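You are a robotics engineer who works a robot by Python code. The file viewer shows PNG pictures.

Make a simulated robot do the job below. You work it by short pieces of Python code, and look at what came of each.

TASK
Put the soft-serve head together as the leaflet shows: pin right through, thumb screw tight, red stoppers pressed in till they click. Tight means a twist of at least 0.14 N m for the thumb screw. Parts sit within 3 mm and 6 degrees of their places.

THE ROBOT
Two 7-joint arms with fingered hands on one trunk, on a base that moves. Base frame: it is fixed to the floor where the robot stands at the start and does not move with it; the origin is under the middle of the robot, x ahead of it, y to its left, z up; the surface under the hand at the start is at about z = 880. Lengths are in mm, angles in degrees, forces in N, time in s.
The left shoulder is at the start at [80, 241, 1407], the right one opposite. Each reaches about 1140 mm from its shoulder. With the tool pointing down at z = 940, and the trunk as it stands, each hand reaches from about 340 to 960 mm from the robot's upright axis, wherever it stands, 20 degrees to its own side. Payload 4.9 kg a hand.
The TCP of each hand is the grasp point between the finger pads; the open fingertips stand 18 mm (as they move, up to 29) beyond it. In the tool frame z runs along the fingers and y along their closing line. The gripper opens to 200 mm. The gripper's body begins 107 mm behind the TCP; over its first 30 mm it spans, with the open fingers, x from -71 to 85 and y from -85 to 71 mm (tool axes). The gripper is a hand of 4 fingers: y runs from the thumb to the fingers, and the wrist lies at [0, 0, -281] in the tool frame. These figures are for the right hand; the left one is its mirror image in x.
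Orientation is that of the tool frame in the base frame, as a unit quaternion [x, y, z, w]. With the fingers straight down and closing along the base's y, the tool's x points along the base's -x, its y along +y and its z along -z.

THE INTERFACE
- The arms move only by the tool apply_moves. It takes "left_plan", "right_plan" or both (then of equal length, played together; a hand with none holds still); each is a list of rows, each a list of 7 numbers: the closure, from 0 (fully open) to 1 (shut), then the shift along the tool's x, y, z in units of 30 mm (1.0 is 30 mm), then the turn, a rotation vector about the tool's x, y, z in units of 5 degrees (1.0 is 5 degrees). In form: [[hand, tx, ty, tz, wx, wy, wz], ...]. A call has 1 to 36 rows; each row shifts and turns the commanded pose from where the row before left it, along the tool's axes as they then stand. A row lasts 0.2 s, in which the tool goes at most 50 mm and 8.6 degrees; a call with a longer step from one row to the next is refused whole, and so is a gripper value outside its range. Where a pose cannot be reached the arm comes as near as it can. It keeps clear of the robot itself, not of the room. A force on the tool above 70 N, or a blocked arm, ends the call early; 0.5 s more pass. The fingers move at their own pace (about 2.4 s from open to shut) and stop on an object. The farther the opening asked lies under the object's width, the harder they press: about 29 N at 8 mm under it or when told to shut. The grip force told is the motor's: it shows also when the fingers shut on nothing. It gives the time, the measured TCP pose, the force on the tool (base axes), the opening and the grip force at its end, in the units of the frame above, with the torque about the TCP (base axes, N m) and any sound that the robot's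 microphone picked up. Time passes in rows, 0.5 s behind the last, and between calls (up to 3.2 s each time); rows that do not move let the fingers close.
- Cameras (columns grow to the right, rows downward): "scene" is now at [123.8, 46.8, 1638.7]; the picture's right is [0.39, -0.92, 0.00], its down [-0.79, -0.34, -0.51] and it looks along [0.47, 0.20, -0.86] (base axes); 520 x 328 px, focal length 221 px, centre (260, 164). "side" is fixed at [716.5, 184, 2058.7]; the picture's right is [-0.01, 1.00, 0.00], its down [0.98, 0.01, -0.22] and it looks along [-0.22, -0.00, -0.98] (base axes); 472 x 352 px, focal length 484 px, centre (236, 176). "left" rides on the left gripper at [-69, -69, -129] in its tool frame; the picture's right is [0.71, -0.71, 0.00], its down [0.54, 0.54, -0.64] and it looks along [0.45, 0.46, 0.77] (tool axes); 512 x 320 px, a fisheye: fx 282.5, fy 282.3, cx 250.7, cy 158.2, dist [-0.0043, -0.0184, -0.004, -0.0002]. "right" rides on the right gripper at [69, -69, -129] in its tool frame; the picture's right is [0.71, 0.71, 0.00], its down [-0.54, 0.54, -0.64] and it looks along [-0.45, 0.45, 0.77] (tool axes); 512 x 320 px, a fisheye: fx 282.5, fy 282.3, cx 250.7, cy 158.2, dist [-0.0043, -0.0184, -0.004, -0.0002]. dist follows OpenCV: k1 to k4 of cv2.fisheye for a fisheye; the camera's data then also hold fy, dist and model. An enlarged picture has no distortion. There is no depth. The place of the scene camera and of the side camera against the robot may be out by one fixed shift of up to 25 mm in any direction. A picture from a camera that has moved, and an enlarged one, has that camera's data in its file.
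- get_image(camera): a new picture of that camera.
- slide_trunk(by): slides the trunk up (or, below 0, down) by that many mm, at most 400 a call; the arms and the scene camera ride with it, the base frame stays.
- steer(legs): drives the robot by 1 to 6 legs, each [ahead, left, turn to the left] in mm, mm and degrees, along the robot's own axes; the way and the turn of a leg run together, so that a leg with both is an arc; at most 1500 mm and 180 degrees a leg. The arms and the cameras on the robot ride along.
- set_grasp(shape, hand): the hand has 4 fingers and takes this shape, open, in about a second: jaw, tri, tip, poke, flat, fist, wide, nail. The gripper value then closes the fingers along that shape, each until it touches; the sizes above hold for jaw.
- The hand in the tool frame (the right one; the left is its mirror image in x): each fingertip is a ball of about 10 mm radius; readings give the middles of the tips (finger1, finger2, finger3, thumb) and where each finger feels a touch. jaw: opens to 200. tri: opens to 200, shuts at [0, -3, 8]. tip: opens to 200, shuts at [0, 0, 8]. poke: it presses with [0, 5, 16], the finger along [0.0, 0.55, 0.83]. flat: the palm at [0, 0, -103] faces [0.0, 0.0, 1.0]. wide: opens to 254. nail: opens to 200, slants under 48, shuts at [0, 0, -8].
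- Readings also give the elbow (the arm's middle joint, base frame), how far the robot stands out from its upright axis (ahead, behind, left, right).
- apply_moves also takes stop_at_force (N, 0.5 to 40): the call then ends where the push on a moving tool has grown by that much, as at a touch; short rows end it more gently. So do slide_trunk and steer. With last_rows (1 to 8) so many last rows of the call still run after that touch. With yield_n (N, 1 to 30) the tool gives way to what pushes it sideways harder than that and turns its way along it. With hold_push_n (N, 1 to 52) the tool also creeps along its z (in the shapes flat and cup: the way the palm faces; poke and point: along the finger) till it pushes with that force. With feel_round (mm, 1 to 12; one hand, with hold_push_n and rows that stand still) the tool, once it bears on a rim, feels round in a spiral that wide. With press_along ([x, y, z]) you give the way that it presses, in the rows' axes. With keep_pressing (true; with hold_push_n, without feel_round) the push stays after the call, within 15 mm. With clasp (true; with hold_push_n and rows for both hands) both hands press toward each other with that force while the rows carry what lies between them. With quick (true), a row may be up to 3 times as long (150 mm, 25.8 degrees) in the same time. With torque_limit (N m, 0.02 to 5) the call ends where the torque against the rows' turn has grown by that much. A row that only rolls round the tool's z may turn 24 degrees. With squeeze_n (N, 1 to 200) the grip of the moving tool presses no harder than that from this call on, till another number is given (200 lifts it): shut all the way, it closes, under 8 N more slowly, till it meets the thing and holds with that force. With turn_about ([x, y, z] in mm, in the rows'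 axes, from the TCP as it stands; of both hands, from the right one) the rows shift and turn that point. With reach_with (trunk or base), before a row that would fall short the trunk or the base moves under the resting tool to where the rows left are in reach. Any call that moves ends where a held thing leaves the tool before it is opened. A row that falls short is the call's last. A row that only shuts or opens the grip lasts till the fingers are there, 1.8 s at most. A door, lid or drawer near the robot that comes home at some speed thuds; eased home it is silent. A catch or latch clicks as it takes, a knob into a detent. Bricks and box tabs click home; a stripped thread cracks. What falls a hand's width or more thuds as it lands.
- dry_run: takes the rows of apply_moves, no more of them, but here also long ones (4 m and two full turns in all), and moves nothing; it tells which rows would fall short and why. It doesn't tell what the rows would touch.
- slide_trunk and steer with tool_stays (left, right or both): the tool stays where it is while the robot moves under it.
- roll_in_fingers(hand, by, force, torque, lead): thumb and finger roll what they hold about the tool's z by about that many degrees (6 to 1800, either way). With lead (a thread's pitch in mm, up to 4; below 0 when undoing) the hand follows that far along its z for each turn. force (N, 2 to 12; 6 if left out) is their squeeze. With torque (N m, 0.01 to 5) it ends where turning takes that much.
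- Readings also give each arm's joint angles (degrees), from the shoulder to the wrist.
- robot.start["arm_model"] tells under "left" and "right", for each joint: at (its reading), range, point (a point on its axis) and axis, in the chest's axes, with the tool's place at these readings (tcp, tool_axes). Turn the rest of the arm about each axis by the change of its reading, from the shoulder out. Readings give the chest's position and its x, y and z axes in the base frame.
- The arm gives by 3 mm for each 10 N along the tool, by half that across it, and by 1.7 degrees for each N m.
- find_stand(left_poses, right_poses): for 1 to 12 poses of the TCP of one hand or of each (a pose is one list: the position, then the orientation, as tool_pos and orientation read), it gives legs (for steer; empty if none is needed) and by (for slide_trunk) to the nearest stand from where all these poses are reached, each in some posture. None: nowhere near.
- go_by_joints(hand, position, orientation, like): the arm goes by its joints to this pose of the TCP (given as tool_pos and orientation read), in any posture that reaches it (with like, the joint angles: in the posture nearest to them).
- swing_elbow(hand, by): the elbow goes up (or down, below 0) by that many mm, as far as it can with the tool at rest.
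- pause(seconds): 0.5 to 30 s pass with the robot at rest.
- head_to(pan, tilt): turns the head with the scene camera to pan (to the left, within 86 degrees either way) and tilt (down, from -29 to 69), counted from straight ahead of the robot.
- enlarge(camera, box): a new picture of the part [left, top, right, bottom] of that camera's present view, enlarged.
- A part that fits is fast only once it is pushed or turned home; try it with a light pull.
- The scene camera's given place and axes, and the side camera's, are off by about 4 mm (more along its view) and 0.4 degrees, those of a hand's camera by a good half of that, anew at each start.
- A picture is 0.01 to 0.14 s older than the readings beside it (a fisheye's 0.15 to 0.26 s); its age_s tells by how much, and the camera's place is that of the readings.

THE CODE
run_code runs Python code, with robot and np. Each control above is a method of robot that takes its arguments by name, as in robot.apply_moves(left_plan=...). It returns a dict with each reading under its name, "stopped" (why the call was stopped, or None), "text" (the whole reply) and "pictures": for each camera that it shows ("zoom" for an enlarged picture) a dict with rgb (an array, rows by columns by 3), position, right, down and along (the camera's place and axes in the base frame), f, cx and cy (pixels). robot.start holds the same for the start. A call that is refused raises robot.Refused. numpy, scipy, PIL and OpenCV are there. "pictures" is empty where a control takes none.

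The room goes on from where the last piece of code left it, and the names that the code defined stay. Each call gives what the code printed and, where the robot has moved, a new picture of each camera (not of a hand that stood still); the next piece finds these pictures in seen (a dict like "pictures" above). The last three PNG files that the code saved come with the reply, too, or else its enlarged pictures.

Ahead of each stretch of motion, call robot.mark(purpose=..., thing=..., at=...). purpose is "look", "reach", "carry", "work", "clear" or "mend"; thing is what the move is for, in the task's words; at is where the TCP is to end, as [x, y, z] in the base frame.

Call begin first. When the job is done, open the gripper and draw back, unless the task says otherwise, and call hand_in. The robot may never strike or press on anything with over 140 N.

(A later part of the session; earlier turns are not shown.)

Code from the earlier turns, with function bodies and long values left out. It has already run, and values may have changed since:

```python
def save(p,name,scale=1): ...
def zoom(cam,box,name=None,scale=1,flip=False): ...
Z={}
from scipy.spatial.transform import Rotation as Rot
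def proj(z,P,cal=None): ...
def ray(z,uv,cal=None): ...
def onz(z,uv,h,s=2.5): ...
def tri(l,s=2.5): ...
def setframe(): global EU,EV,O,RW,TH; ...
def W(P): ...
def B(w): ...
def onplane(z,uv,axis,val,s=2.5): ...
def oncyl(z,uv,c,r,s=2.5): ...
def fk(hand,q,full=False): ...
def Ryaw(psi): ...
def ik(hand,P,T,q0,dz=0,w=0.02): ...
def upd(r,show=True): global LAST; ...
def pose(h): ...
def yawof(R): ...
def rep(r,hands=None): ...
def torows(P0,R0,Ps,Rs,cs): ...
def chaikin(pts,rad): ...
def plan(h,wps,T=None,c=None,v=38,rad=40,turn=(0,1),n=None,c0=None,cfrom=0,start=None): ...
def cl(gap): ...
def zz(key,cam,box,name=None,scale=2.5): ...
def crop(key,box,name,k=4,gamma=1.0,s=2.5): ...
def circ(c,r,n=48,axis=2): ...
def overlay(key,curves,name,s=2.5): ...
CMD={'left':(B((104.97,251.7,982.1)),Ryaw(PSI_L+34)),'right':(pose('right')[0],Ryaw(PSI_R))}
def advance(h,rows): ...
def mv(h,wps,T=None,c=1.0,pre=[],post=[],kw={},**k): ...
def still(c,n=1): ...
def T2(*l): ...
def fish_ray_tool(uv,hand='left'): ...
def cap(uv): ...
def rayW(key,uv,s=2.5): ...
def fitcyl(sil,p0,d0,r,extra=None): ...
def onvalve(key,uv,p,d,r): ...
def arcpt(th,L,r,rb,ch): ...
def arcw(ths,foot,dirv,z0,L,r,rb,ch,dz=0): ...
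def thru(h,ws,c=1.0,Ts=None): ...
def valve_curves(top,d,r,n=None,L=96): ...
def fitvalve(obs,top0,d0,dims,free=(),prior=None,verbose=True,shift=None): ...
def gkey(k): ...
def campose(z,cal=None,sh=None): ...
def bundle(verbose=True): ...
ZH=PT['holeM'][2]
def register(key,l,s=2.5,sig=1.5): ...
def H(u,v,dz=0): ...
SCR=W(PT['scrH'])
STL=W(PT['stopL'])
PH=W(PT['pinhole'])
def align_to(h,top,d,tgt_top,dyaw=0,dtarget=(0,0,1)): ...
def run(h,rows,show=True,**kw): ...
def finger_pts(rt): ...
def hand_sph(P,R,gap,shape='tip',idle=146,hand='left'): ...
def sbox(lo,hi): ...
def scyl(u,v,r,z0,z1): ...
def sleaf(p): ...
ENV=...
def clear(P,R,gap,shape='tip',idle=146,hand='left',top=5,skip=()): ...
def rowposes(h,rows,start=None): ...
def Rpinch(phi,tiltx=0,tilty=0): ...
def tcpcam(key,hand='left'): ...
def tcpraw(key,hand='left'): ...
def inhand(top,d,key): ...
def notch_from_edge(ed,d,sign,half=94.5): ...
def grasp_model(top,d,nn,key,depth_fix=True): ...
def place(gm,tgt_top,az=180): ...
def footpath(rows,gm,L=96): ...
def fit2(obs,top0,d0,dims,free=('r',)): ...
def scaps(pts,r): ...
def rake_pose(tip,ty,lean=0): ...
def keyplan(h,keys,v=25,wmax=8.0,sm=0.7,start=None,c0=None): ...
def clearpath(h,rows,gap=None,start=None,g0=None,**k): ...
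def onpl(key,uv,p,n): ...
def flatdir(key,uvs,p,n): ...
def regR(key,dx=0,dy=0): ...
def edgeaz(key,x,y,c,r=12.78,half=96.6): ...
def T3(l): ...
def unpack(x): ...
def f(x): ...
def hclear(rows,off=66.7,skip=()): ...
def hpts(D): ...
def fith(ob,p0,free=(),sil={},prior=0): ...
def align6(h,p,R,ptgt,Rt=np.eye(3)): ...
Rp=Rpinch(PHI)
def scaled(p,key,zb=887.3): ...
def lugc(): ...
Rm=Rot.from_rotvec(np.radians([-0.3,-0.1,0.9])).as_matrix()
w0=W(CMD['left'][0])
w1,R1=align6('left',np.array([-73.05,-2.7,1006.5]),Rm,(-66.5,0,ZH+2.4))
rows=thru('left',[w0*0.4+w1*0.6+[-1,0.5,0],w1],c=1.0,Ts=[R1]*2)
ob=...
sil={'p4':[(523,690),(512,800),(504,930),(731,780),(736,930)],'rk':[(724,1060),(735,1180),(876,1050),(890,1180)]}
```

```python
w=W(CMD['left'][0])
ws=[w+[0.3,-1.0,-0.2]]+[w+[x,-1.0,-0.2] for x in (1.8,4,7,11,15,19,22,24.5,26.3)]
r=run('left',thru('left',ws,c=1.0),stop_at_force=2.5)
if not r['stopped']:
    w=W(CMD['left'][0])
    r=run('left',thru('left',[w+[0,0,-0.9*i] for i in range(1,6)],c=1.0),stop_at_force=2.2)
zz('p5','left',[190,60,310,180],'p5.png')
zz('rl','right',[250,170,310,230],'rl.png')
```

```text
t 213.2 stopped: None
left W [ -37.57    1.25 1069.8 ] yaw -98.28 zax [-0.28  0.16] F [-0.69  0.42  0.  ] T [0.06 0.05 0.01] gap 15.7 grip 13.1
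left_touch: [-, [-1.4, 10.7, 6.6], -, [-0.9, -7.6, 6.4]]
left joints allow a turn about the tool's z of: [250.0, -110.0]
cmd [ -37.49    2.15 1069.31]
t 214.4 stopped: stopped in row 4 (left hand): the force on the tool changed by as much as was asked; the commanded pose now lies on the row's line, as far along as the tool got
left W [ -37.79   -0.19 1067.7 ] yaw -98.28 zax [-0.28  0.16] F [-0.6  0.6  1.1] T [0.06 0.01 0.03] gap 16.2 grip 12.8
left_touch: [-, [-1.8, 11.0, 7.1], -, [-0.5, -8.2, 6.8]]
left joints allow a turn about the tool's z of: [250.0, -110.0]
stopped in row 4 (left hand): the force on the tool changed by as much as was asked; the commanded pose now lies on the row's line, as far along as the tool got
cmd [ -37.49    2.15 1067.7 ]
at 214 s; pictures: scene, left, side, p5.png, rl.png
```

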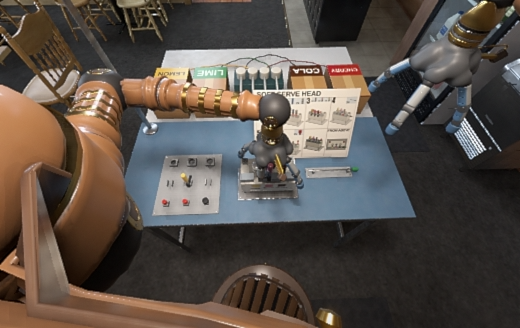

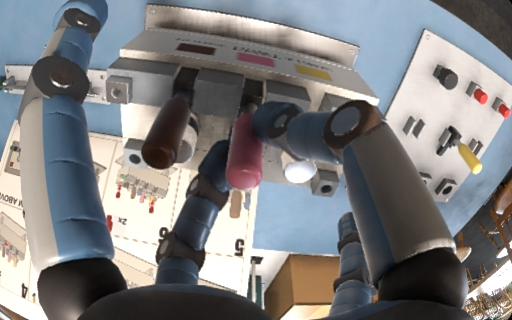

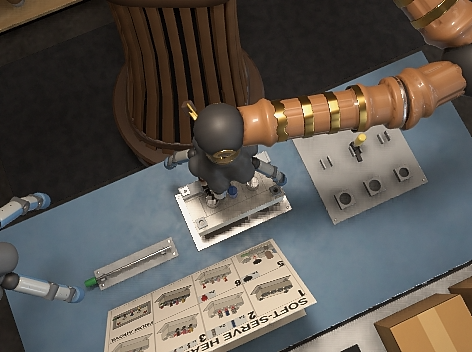

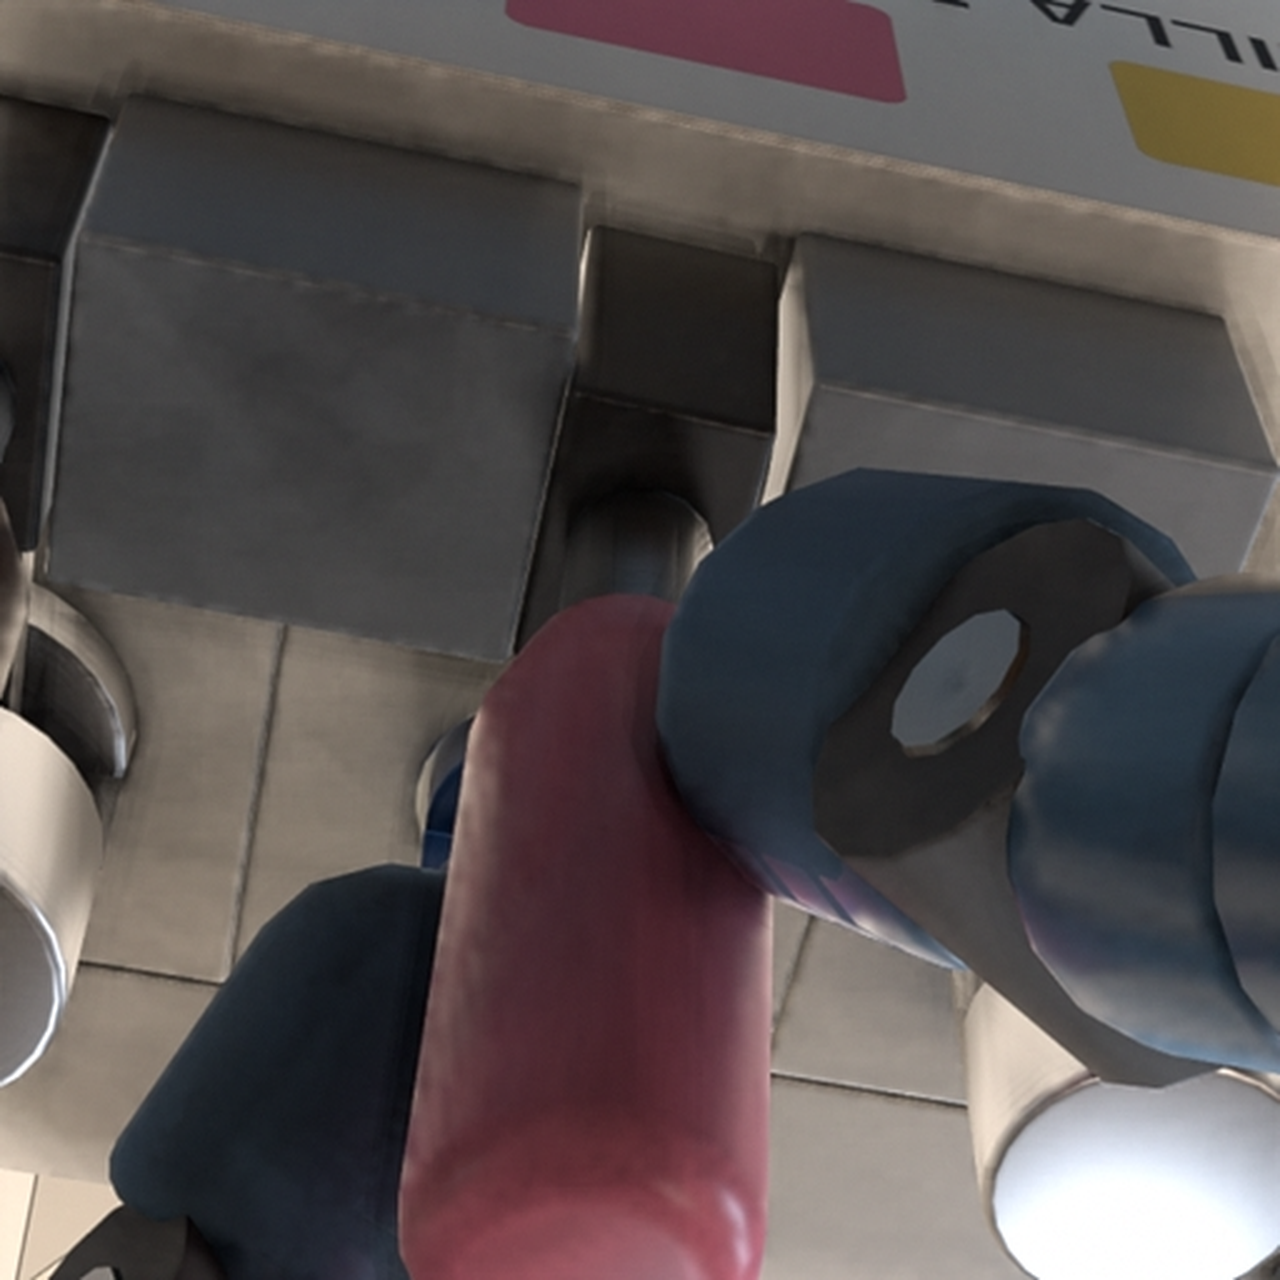

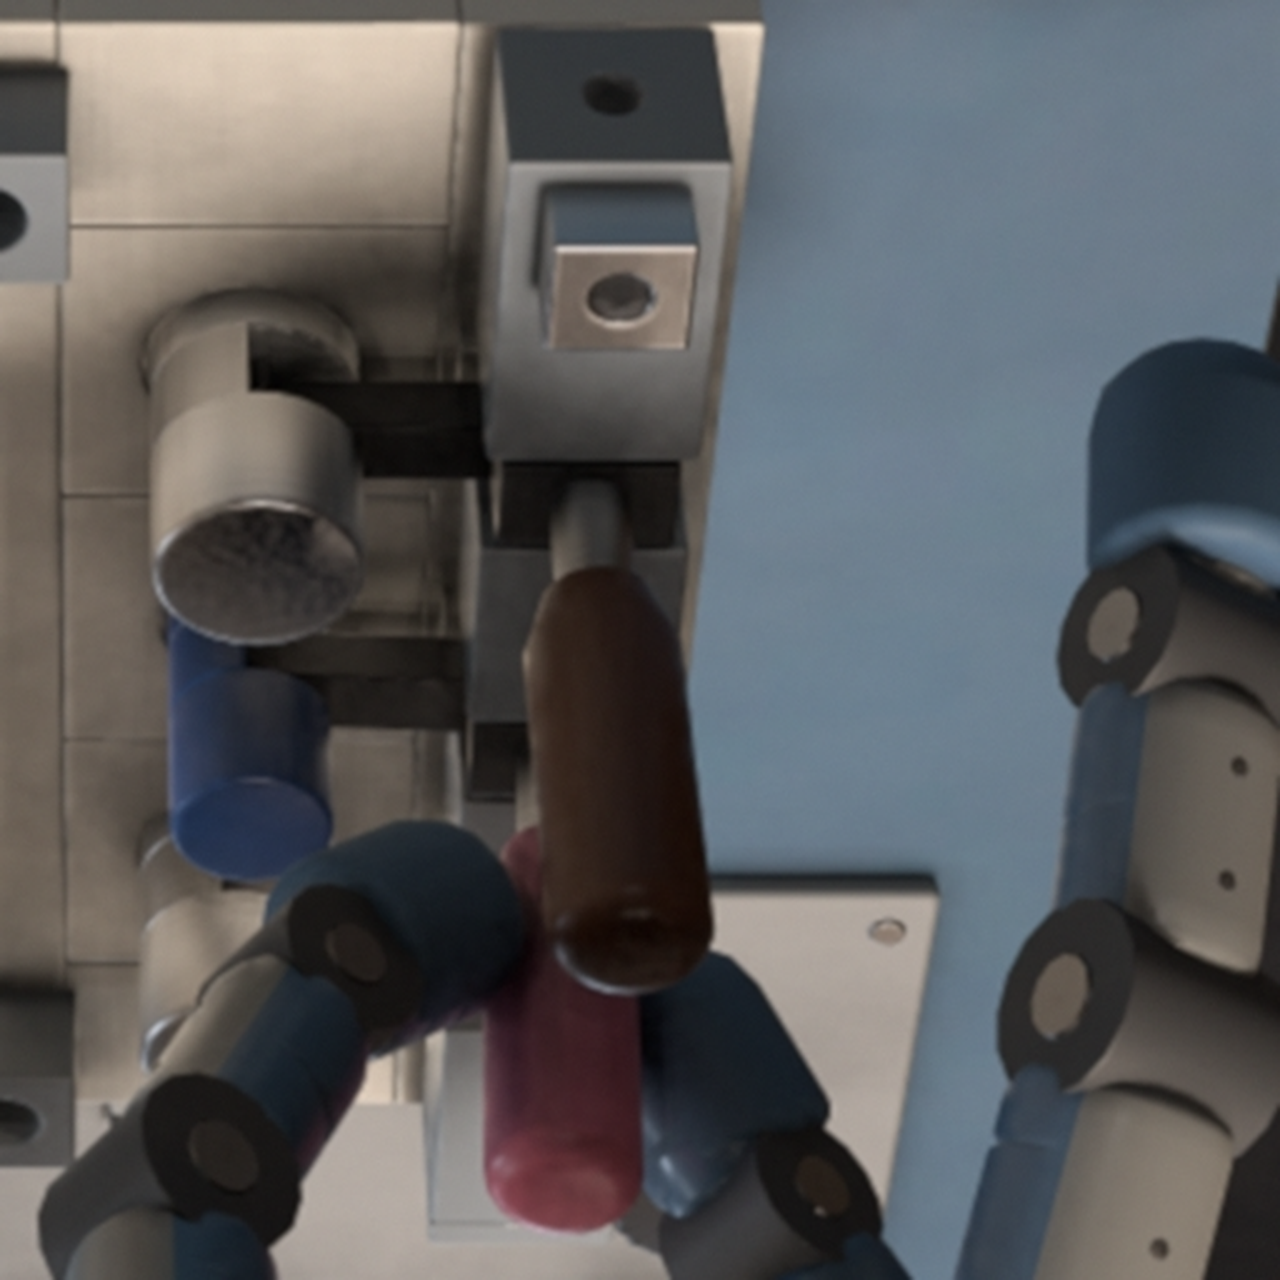

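```python
ENV['hPink']=scyl(-40.5,0,9.5,1025,1094)
w=W(CMD['left'][0]);R0=CMD['left'][1]
robot.mark(purpose='clear',thing='pink handle',at=[float(x) for x in B(w+[0,0,60])])
r=run('left',thru('left',[w+[-1,0,0]],c=cl(36))+still(cl(36),1),show=False)
tgt=(-2.9,331.7,954)
robot.mark(purpose='reach',thing='yellow handle',at=[float(x) for x in B(tgt)])
keys=[(w+[-2,0,62],R0,cl(36),22),((-15,180,1105),Rp,cl(40),42),((-2.9,331.7,1030),Rp,cl(40),42),(tgt,Rp,cl(40),20)]
rows=keyplan('left',keys,sm=0.6)
print(len(rows),clearpath('left',rows))
t_=robot.dry_run(left_plan=rows)['text'];print(t_[:100])
if 'every row' in t_ and clearpath('left',rows)[0][0]>3:
    r=run('left',rows)
    zz('y1','left',[170,40,330,200],'y1.png')
    zz('rm','right',[250,175,310,235],'rm.png')
```

```text
18 [(7.2, 'hPink', 1, 0), (8.7, 'yellow', 0, 15), (17.4, 'blue', 0, 0), (22.5, 'hBrown', 0, 1), (25.4, 'yellowT', 0, 17), (25.7, 'vR', 0, 0)]
every row is in reach
left fingertips at the last pose, as now bent (base frame): [[359.0, 342.0, 96
t 220.2 stopped: None
left W [ -2.78 329.59 954.6 ] yaw -97.38 zax [0.33 0.1 ] F [-0.41  0.07  0.6 ] T [-0.01  0.02  0.02] gap 39.4 grip 0.1
left joints allow a turn about the tool's z of: [220.0, -150.0]
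cmd [ -2.9 331.7 954. ]
at 220 s; pictures: scene, left, side, y1.png, rm.png
```

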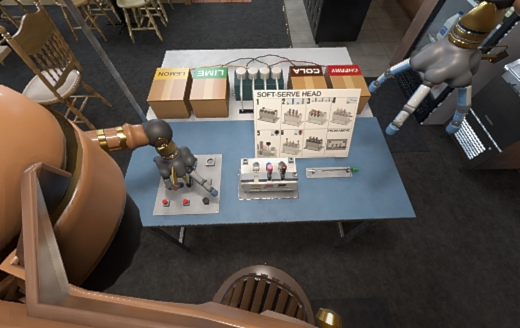

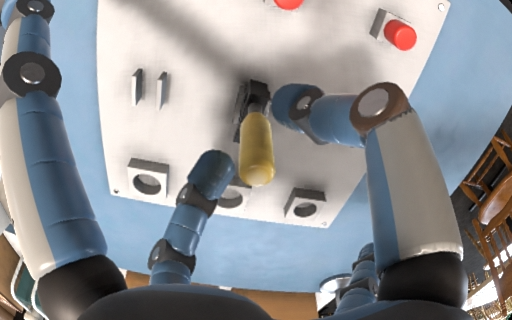

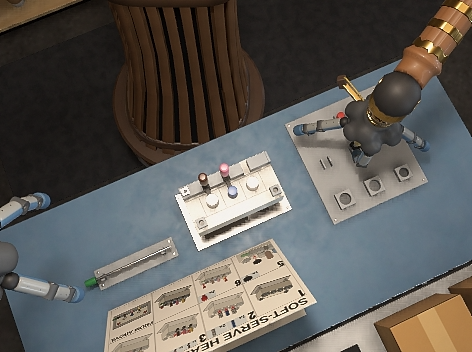

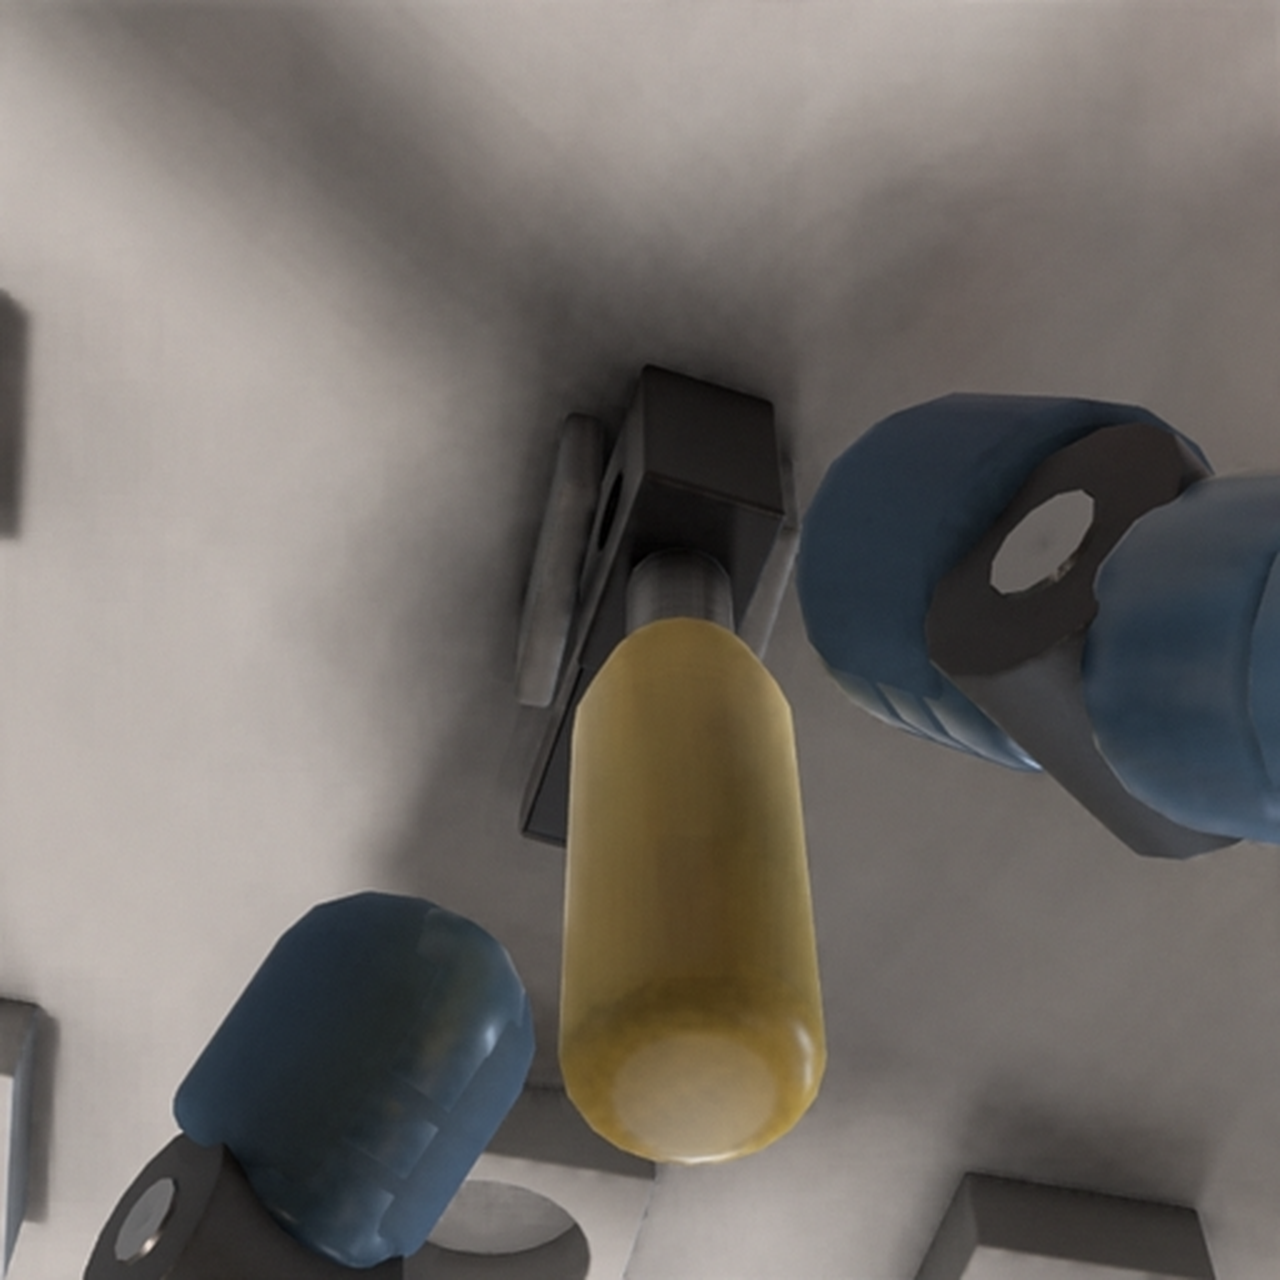

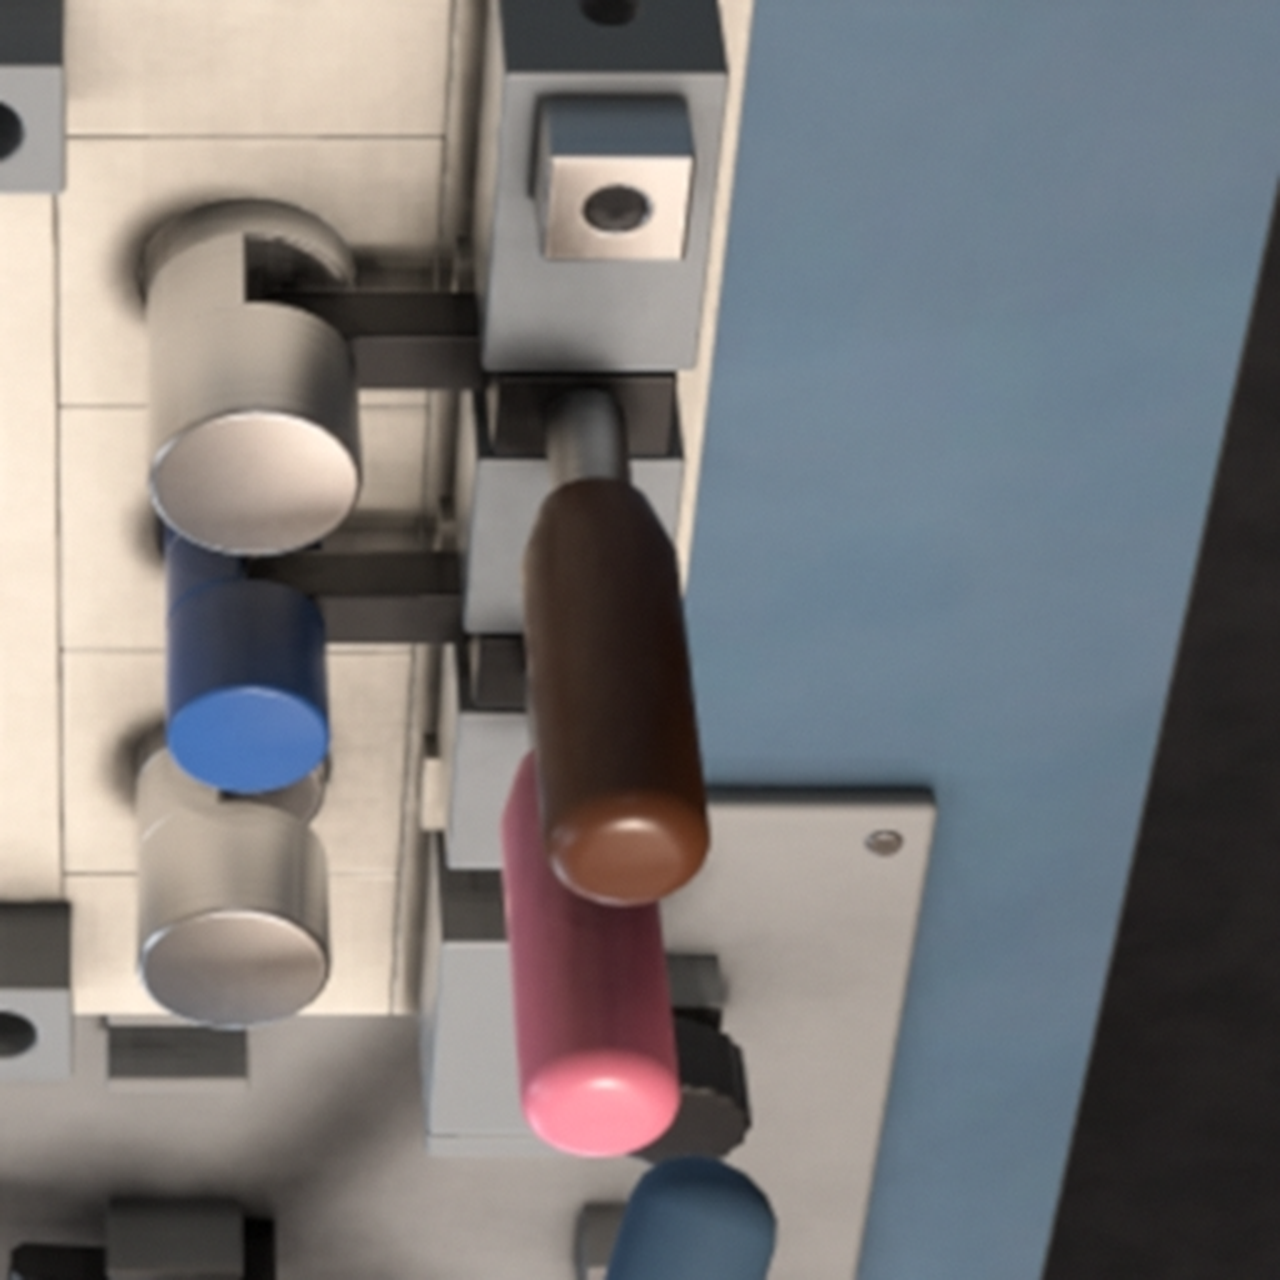

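```python
for k in ['yellow','yellowT','yellowT2']: ENV.pop(k,None)
tgt=(-3.0,334.6,954)
r=run('left',thru('left',[tgt],c=cl(32))+still(cl(32),1)+still(1.0,2),squeeze_n=6,show=False)
r=run('left',still(1.0,1),squeeze_n=13)
zz('y2','left',[170,40,330,200],'y2.png')
```

```text
t 223.3 stopped: None
left W [ -2.84 332.36 954.9 ] yaw -97.38 zax [0.33 0.1 ] F [-0.46 -1.    0.2 ] T [-0.01  0.03  0.03] gap 14.5 grip 13.2
left_mean force: [0.11, 0.11, 0.14]
left_touch: [-, [0.6, 10.8, 7.8], -, [0.5, -9.1, 8.3]]
right_mean force: [-0.16, -0.11, -0.34]
left joints allow a turn about the tool's z of: [220.0, -150.0]
cmd [ -3.  334.6 954. ]
at 223 s; pictures: scene, left, side, y2.png
```

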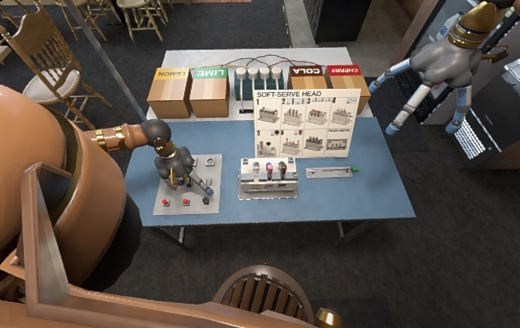

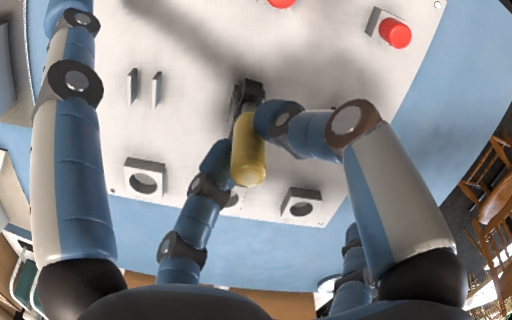

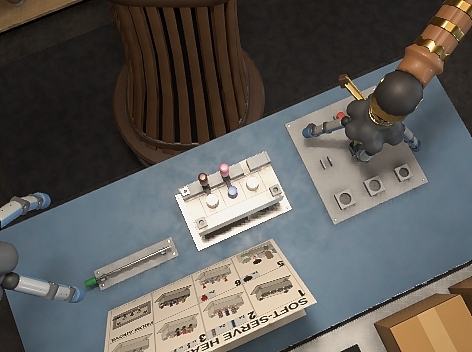

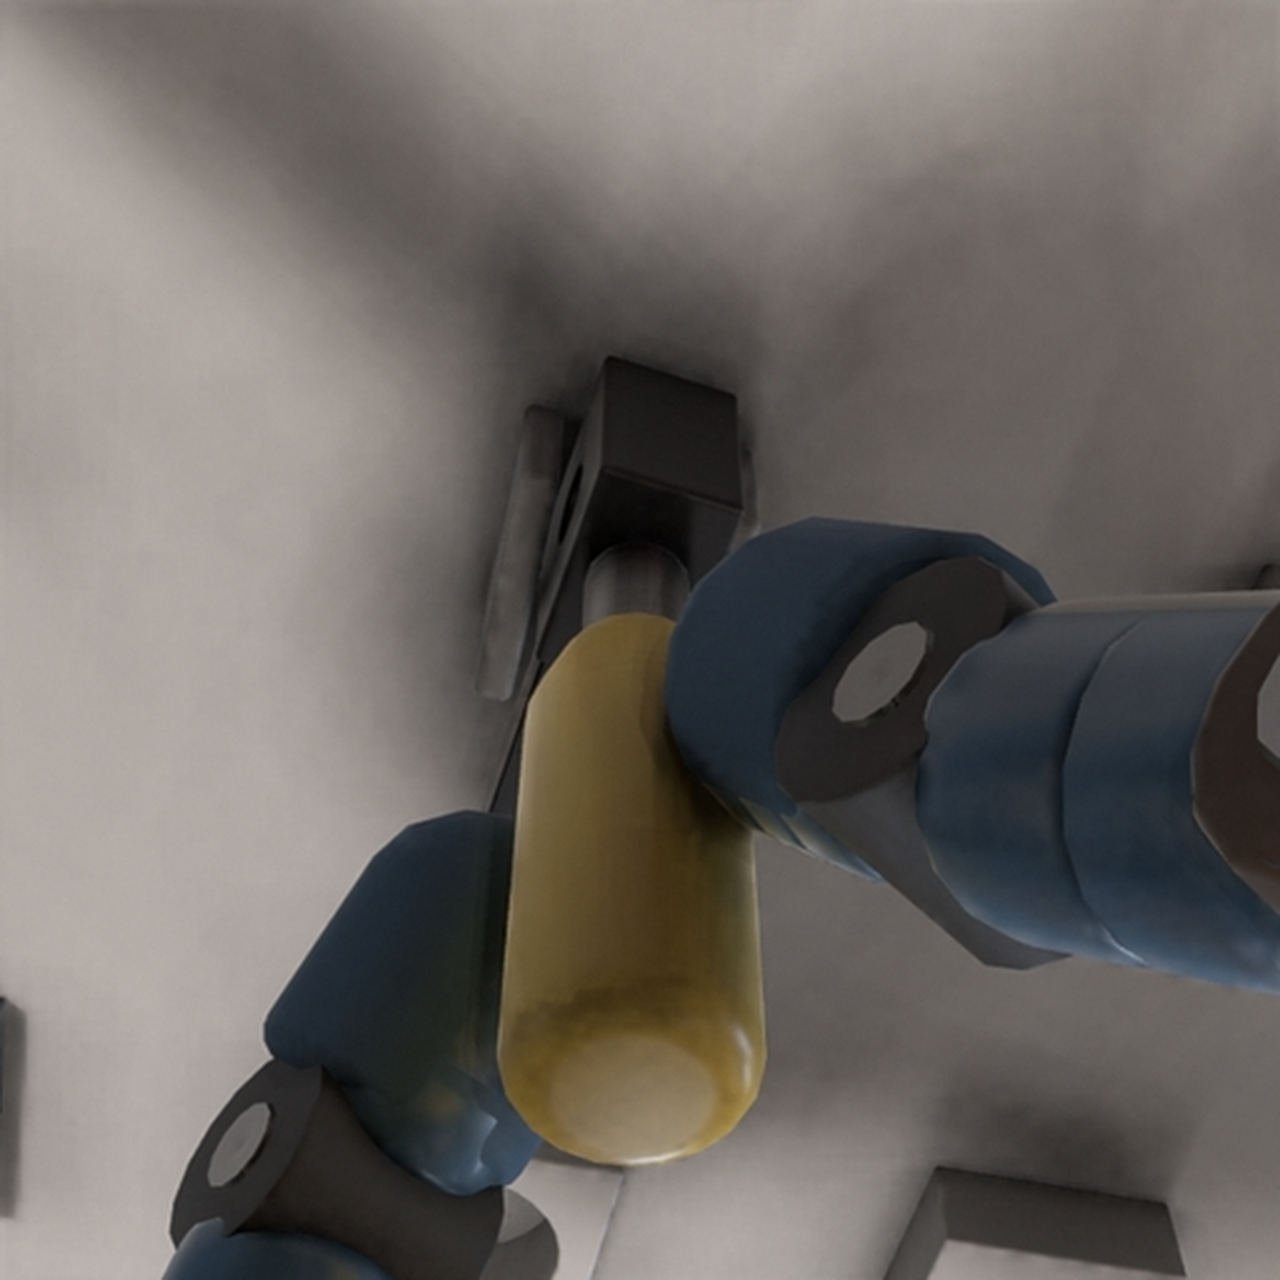

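```python
ob={'y2':{'fbR':(608,356),'fbL':(735,395),'ftR':(603,469),'ftL':(741,509),'rtR':(538,655),'top':(632,1096)}}
sil={'y2':[(522,740),(511,890),(500,1040),(756,860),(765,1040)]}
p,R,D=fith(ob,(-3,334,887),sil=sil,prior=0.7)
tc=tcpcam('y2');print(p,tc)
pc=p-tc+W(CMD['left'][0]);pc[2]=887.3
w1,R1=align6('left',pc,R,(-67+2,48+1.6,ZH+2.7));print(w1,yawof(R1))
robot.mark(purpose='carry',thing='yellow handle',at=[float(x) for x in B(w1+[26,0,-2])])
keys=[((-3,334.6,985),Rp,1.0,14),((-10,328,1066),Rp,1.0,34),((-68,200,1072),R1,1.0,40),((-108,122,1071),R1,1.0,38),((-109,w1[1]+3,1070),R1,1.0,30),(w1+[-34,0,0],R1,1.0,12)]
rows=keyplan('left',keys,sm=0.7)
print(len(rows),clearpath('left',rows,gap=14,idle=116));print(hclear(rows))
t_=robot.dry_run(left_plan=rows)['text'];print(t_[:100])
if 'every row' in t_ and clearpath('left',rows,gap=14,idle=116)[0][0]>6:
    r=run('left',rows,show=False)
    rows=thru('left',[w1+[x,0,0] for x in (-29,-24,-19,-14,-9,-5,-2)],c=1.0)
    r=run('left',rows,stop_at_force=2.5)
    zz('y3','left',[160,40,340,220],'y3.png')
    zz('rn','right',[250,185,310,245],'rn.png')
```

```text
rms 0.19 base [ -4.95 330.28 892.58] rot [ 0.12  0.42 -4.9 ] {} hole [ -4.87 330.26 903.58] tip [ 32.53 327.05 902.19]
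[ -4.95 330.28 892.58] [ -4.28 330.82 956.34]
[ -64.88   50.31 1071.1 ] -92.599964176615
17 [(14.4, 'hPink', 0, 16), (20.5, 'screw', 3, 0), (37.2, 'lugs', 0, 16), (46.5, 'skB', 2, 0), (50.0, 'plate', 0, 0), (51.6, 'red2', 1, 0)]
[(2.3, 'plate', 0), (4.9, 'lugs', 16), (6.6, 'table', 0), (9.6, 'head', 15), (41.7, 'hPink', 16), (46.1, 'vL', 16)]
every row is in reach
left fingertips at the last pose, as now bent (base frame): [[402.0, 65.0, 106
t 228.8 stopped: None
left W [ -68.65   48.82 1071.5 ] yaw -92.75 zax [ 0.65 -0.14] F [0.22 0.23 0.4 ] T [-0.03  0.01 -0.02] gap 13.9 grip 13.6
left_touch: [-, [0.4, 10.2, 8.5], -, [0.1, -9.3, 8.7]]
left joints allow a turn about the tool's z of: [270.0, -110.0]
cmd [ -66.88   50.31 1071.1 ]
at 229 s; pictures: scene, left, side, y3.png, rn.png
```

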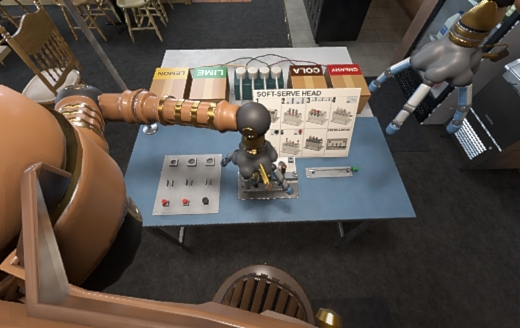

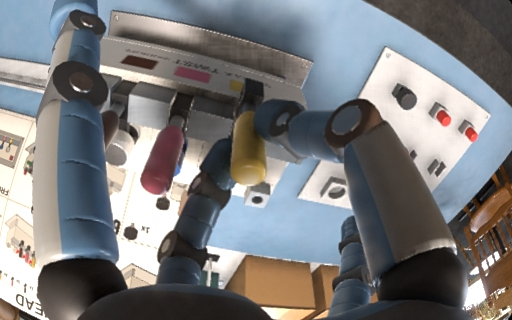

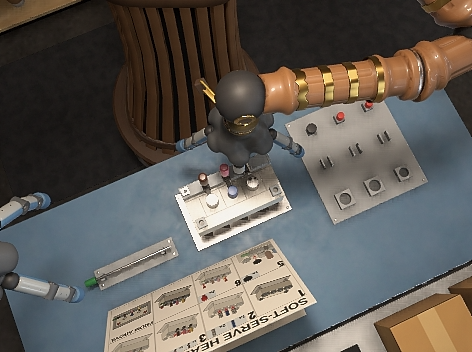

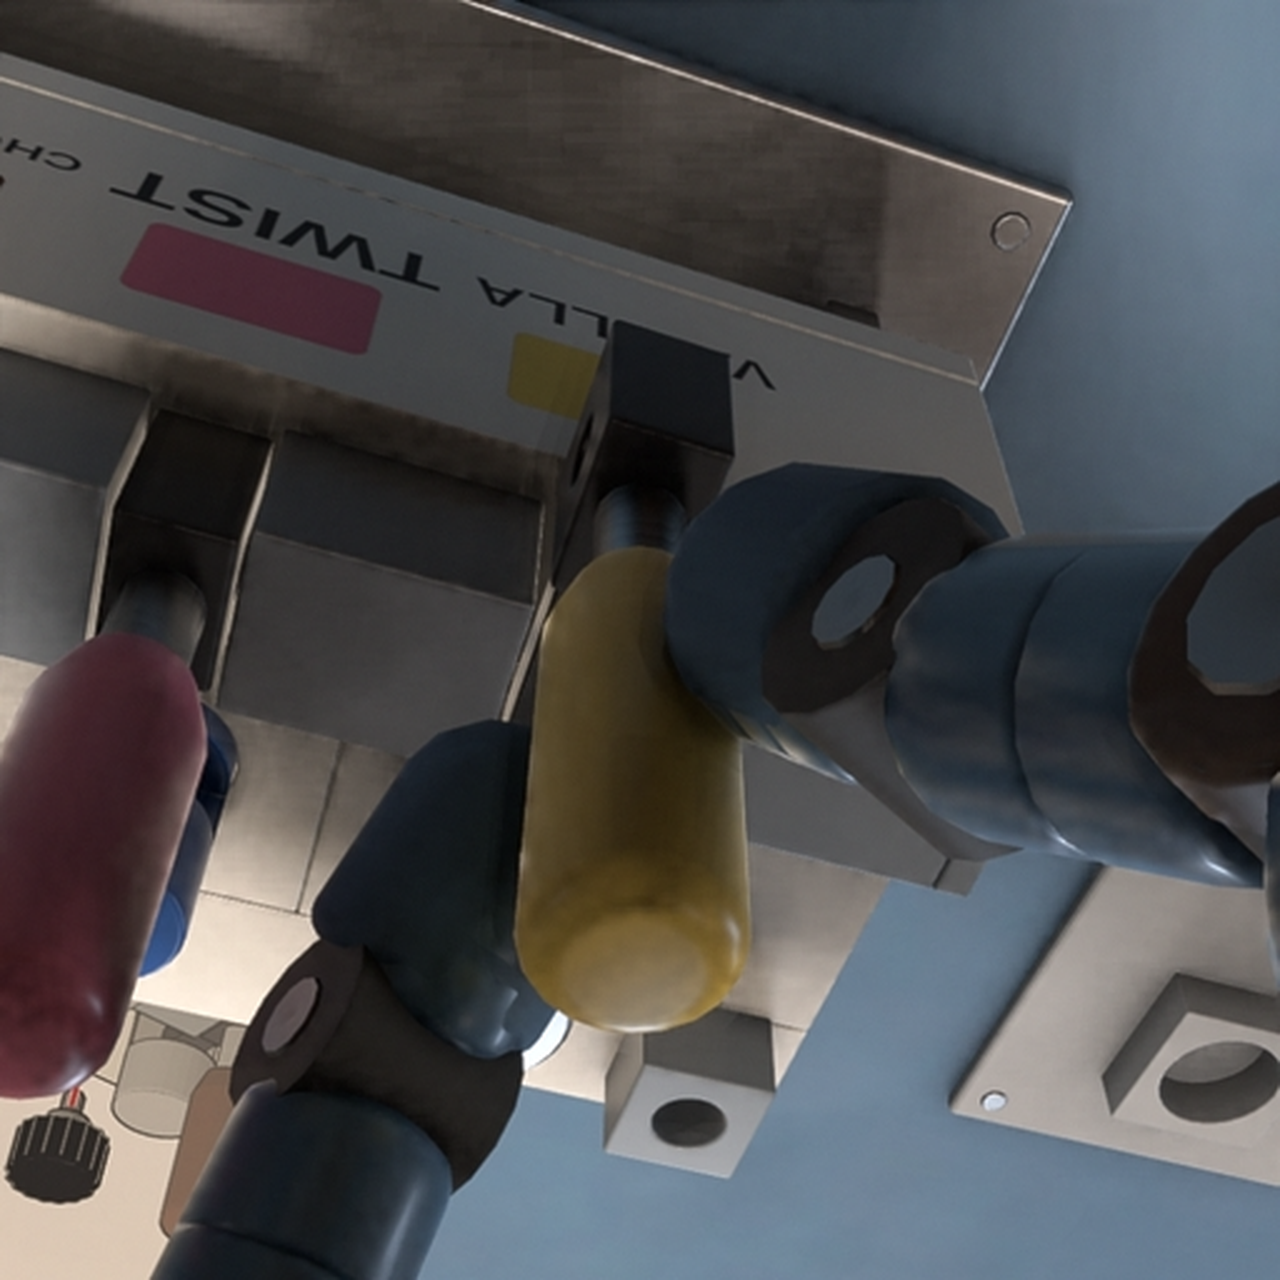

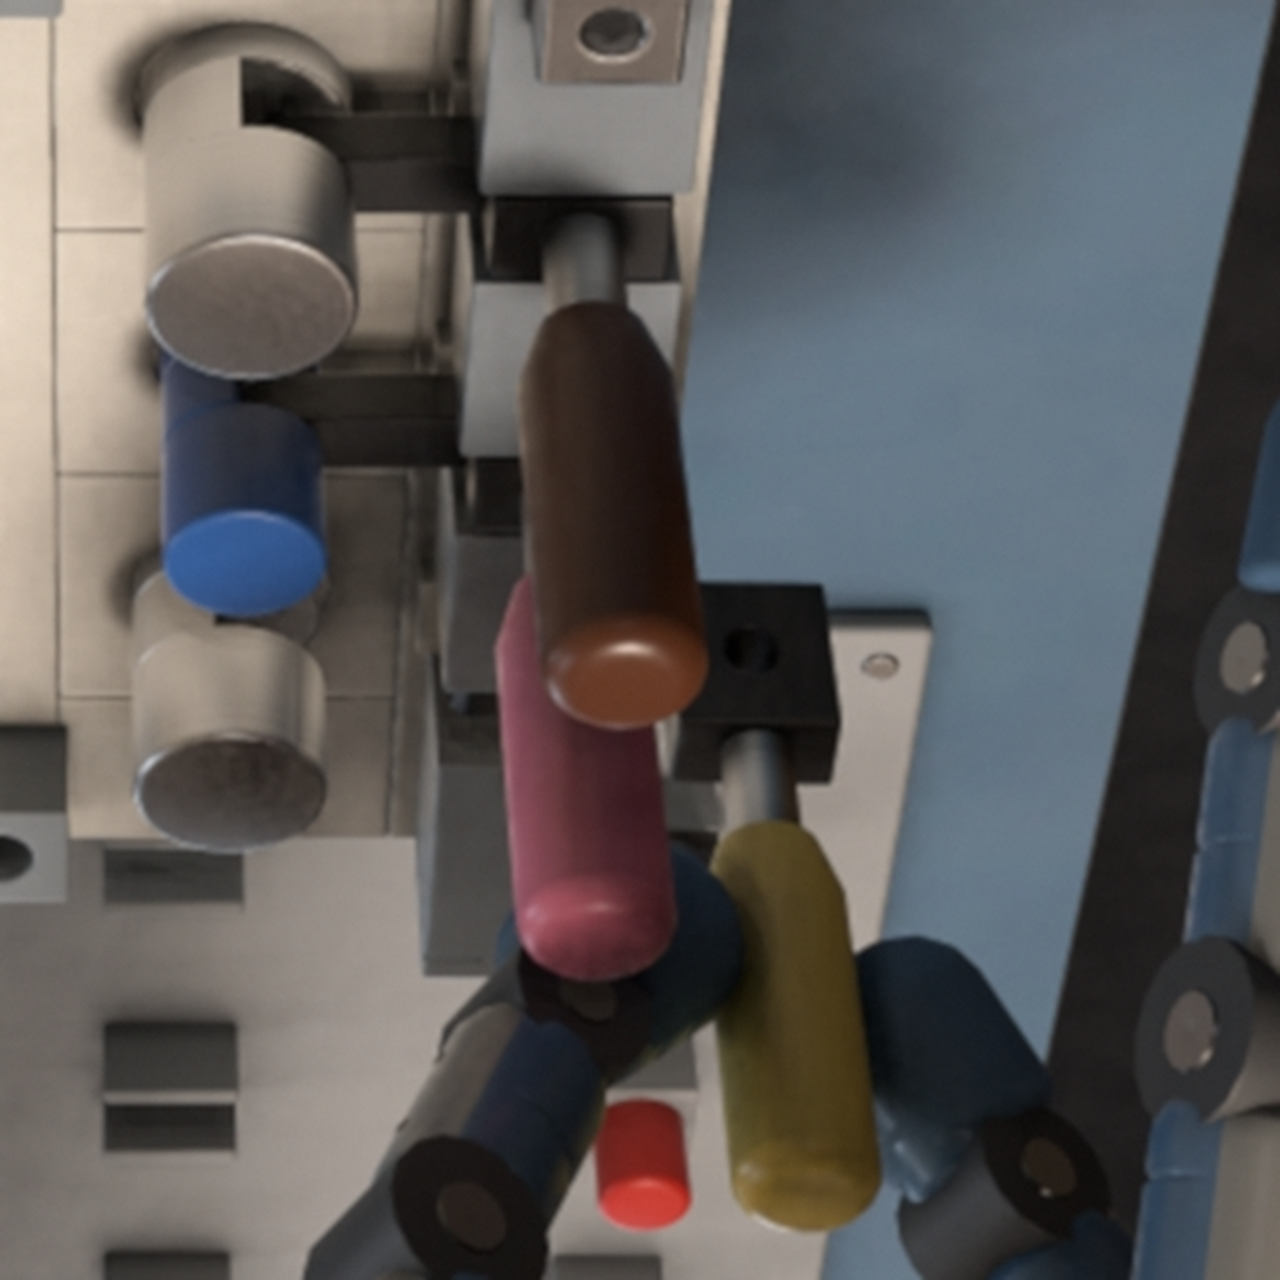

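```python
register('rn',[(SCR,(613,33)),((-28.3,-40,1025.3),(474,283)),((-53.5,-40,1025.3),(680,283)),((-53.5,-56,1025.3),(691,193)),((-28.3,-56,1025.3),(481,193)),((-28.3,-8,1025.3),(461,456)),((-28.3,8,1025.3),(456,535)),((-28.3,40,1025.3),(444,693)),((-28.3,56,1025.3),(438,765)),((0,48,1037),(230,789))])
register('y3',[(STL,(689,1123)),((-53.5,8,1025.3),(249,533)),((-28.3,8,1025.3),(217,708)),(H(-53.5,8),(283,432)),(H(-53.5,-8),(152,394)),((-53.5,-8,1025.3),(105,489)),(H(-53.5,40),(543,499)),((-53.5,40,1025.3),(533,604)),((-28.3,105,1025.3),(935,887))])
ob={'rn':{'fbR':(822,585),'ftR':(840,722),'ftL':(831,781),'holeR':(750,650),'top':(806,1193)},
    'y3':{'fbR':(616,321),'fbL':(727,354),'ftR':(611,419),'ftL':(734,454),'rtR':(554,582),'top':(632,971)}}
sil={'y3':[(535,680),(525,800),(517,920),(743,780),(750,920)],'rn':[(718,1050),(729,1160),(860,1000),(876,1150)]}
p,R,D=fith(ob,(-68,48,1005),sil=sil)
for k in ['ftR','fbR','ftL','top']:
    print(k,*T3([('rn',ob['rn'][k]),('y3',ob['y3'][k])]))
print(tcpcam('y3'))
```

```text
rn shift [-1.74  0.18 -1.99] maxres 1.43
y3 shift [-3.17  0.04  0.27] maxres 2.93
rms 0.31 base [ -70.39   48.16 1005.76] rot [ 0.04  0.28 -0.  ] {} hole [ -70.34   48.15 1016.76] tip [ -32.8    48.15 1015.46]
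ftR [ -80.84   41.47 1029.09] [0.13 0.13]
fbR [ -81.09   41.51 1005.9 ] [0.01 0.01]
ftL [ -80.92   55.01 1028.62] [0.26 0.26]
top [ -69.18   48.03 1096.52] [1.09 1.09]
[ -71.41   48.35 1074.03]
at 229 s; pictures: none, as the robot has not moved
```

```python
register('y3',[(STL,(689,1123)),((-53.5,8,1025.3),(249,533)),((-28.3,8,1025.3),(217,708)),(H(-53.5,8),(283,432)),(H(-53.5,-8),(152,394)),((-53.5,-8,1025.3),(105,489)),(H(-53.5,40),(543,499)),((-53.5,40,1025.3),(533,604))])
p,R,D=fith(ob,(-68,48,1005),sil=sil)
dv=48-p[1];dz=ZH+2.5-p[2];du=-41.2-p[0];print(du,dv,dz)
w=W(CMD['left'][0])
ws=[w+[2,dv,dz*0.7],w+[4.5,dv,dz]]+[w+[x,dv,dz] for x in (7,10,14,18,22,25,du-1.5,du)]
r=run('left',thru('left',ws,c=1.0),stop_at_force=2.5)
if not r['stopped']:
    w=W(CMD['left'][0])
    r=run('left',thru('left',[w+[0,0,-0.9*i] for i in range(1,7)],c=1.0),stop_at_force=2.2)
zz('y4','left',[190,60,310,180],'y4.png')
zz('ro','right',[250,185,310,245],'ro.png')
```

```text
y3 shift [-2.04 -0.17 -1.48] maxres 0.69
rms 0.25 base [ -70.28   47.64 1006.16] rot [ 0.03  0.26 -0.01] {} hole [ -70.23   47.63 1017.16] tip [ -32.69   47.63 1015.88]
29.080557581976365 0.36324436304857954 -1.9630780937698091
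t 231.1 stopped: None
left W [ -38.57   51.16 1070.  ] yaw -92.59 zax [ 0.51 -0.07] F [-1.29 -0.18 -0.3 ] T [ 0.01  0.05 -0.01] gap 13.4 grip 12.9
left_touch: [-, [0.1, 10.0, 7.6], -, [0.2, -8.4, 7.9]]
left joints allow a turn about the tool's z of: [260.0, -110.0]
cmd [ -37.8    50.67 1069.13]
t 232.4 stopped: stopped in row 4 (left hand): the force on the tool changed by as much as was asked; the commanded pose now lies on the row's line, as far along as the tool got
left W [ -38.4    50.32 1068.1 ] yaw -92.59 zax [ 0.51 -0.07] F [-1.27  0.36  0.3 ] T [0.03 0.06 0.  ] gap 13.4 grip 13.0
left_touch: [-, [-0.6, 9.7, 7.6], -, [0.8, -9.1, 8.1]]
left joints allow a turn about the tool's z of: [260.0, -110.0]
stopped in row 4 (left hand): the force on the tool changed by as much as was asked; the commanded pose now lies on the row's line, as far along as the tool got
cmd [ -37.8    50.67 1068.1 ]
at 232 s; pictures: scene, left, side, y4.png, ro.png
```

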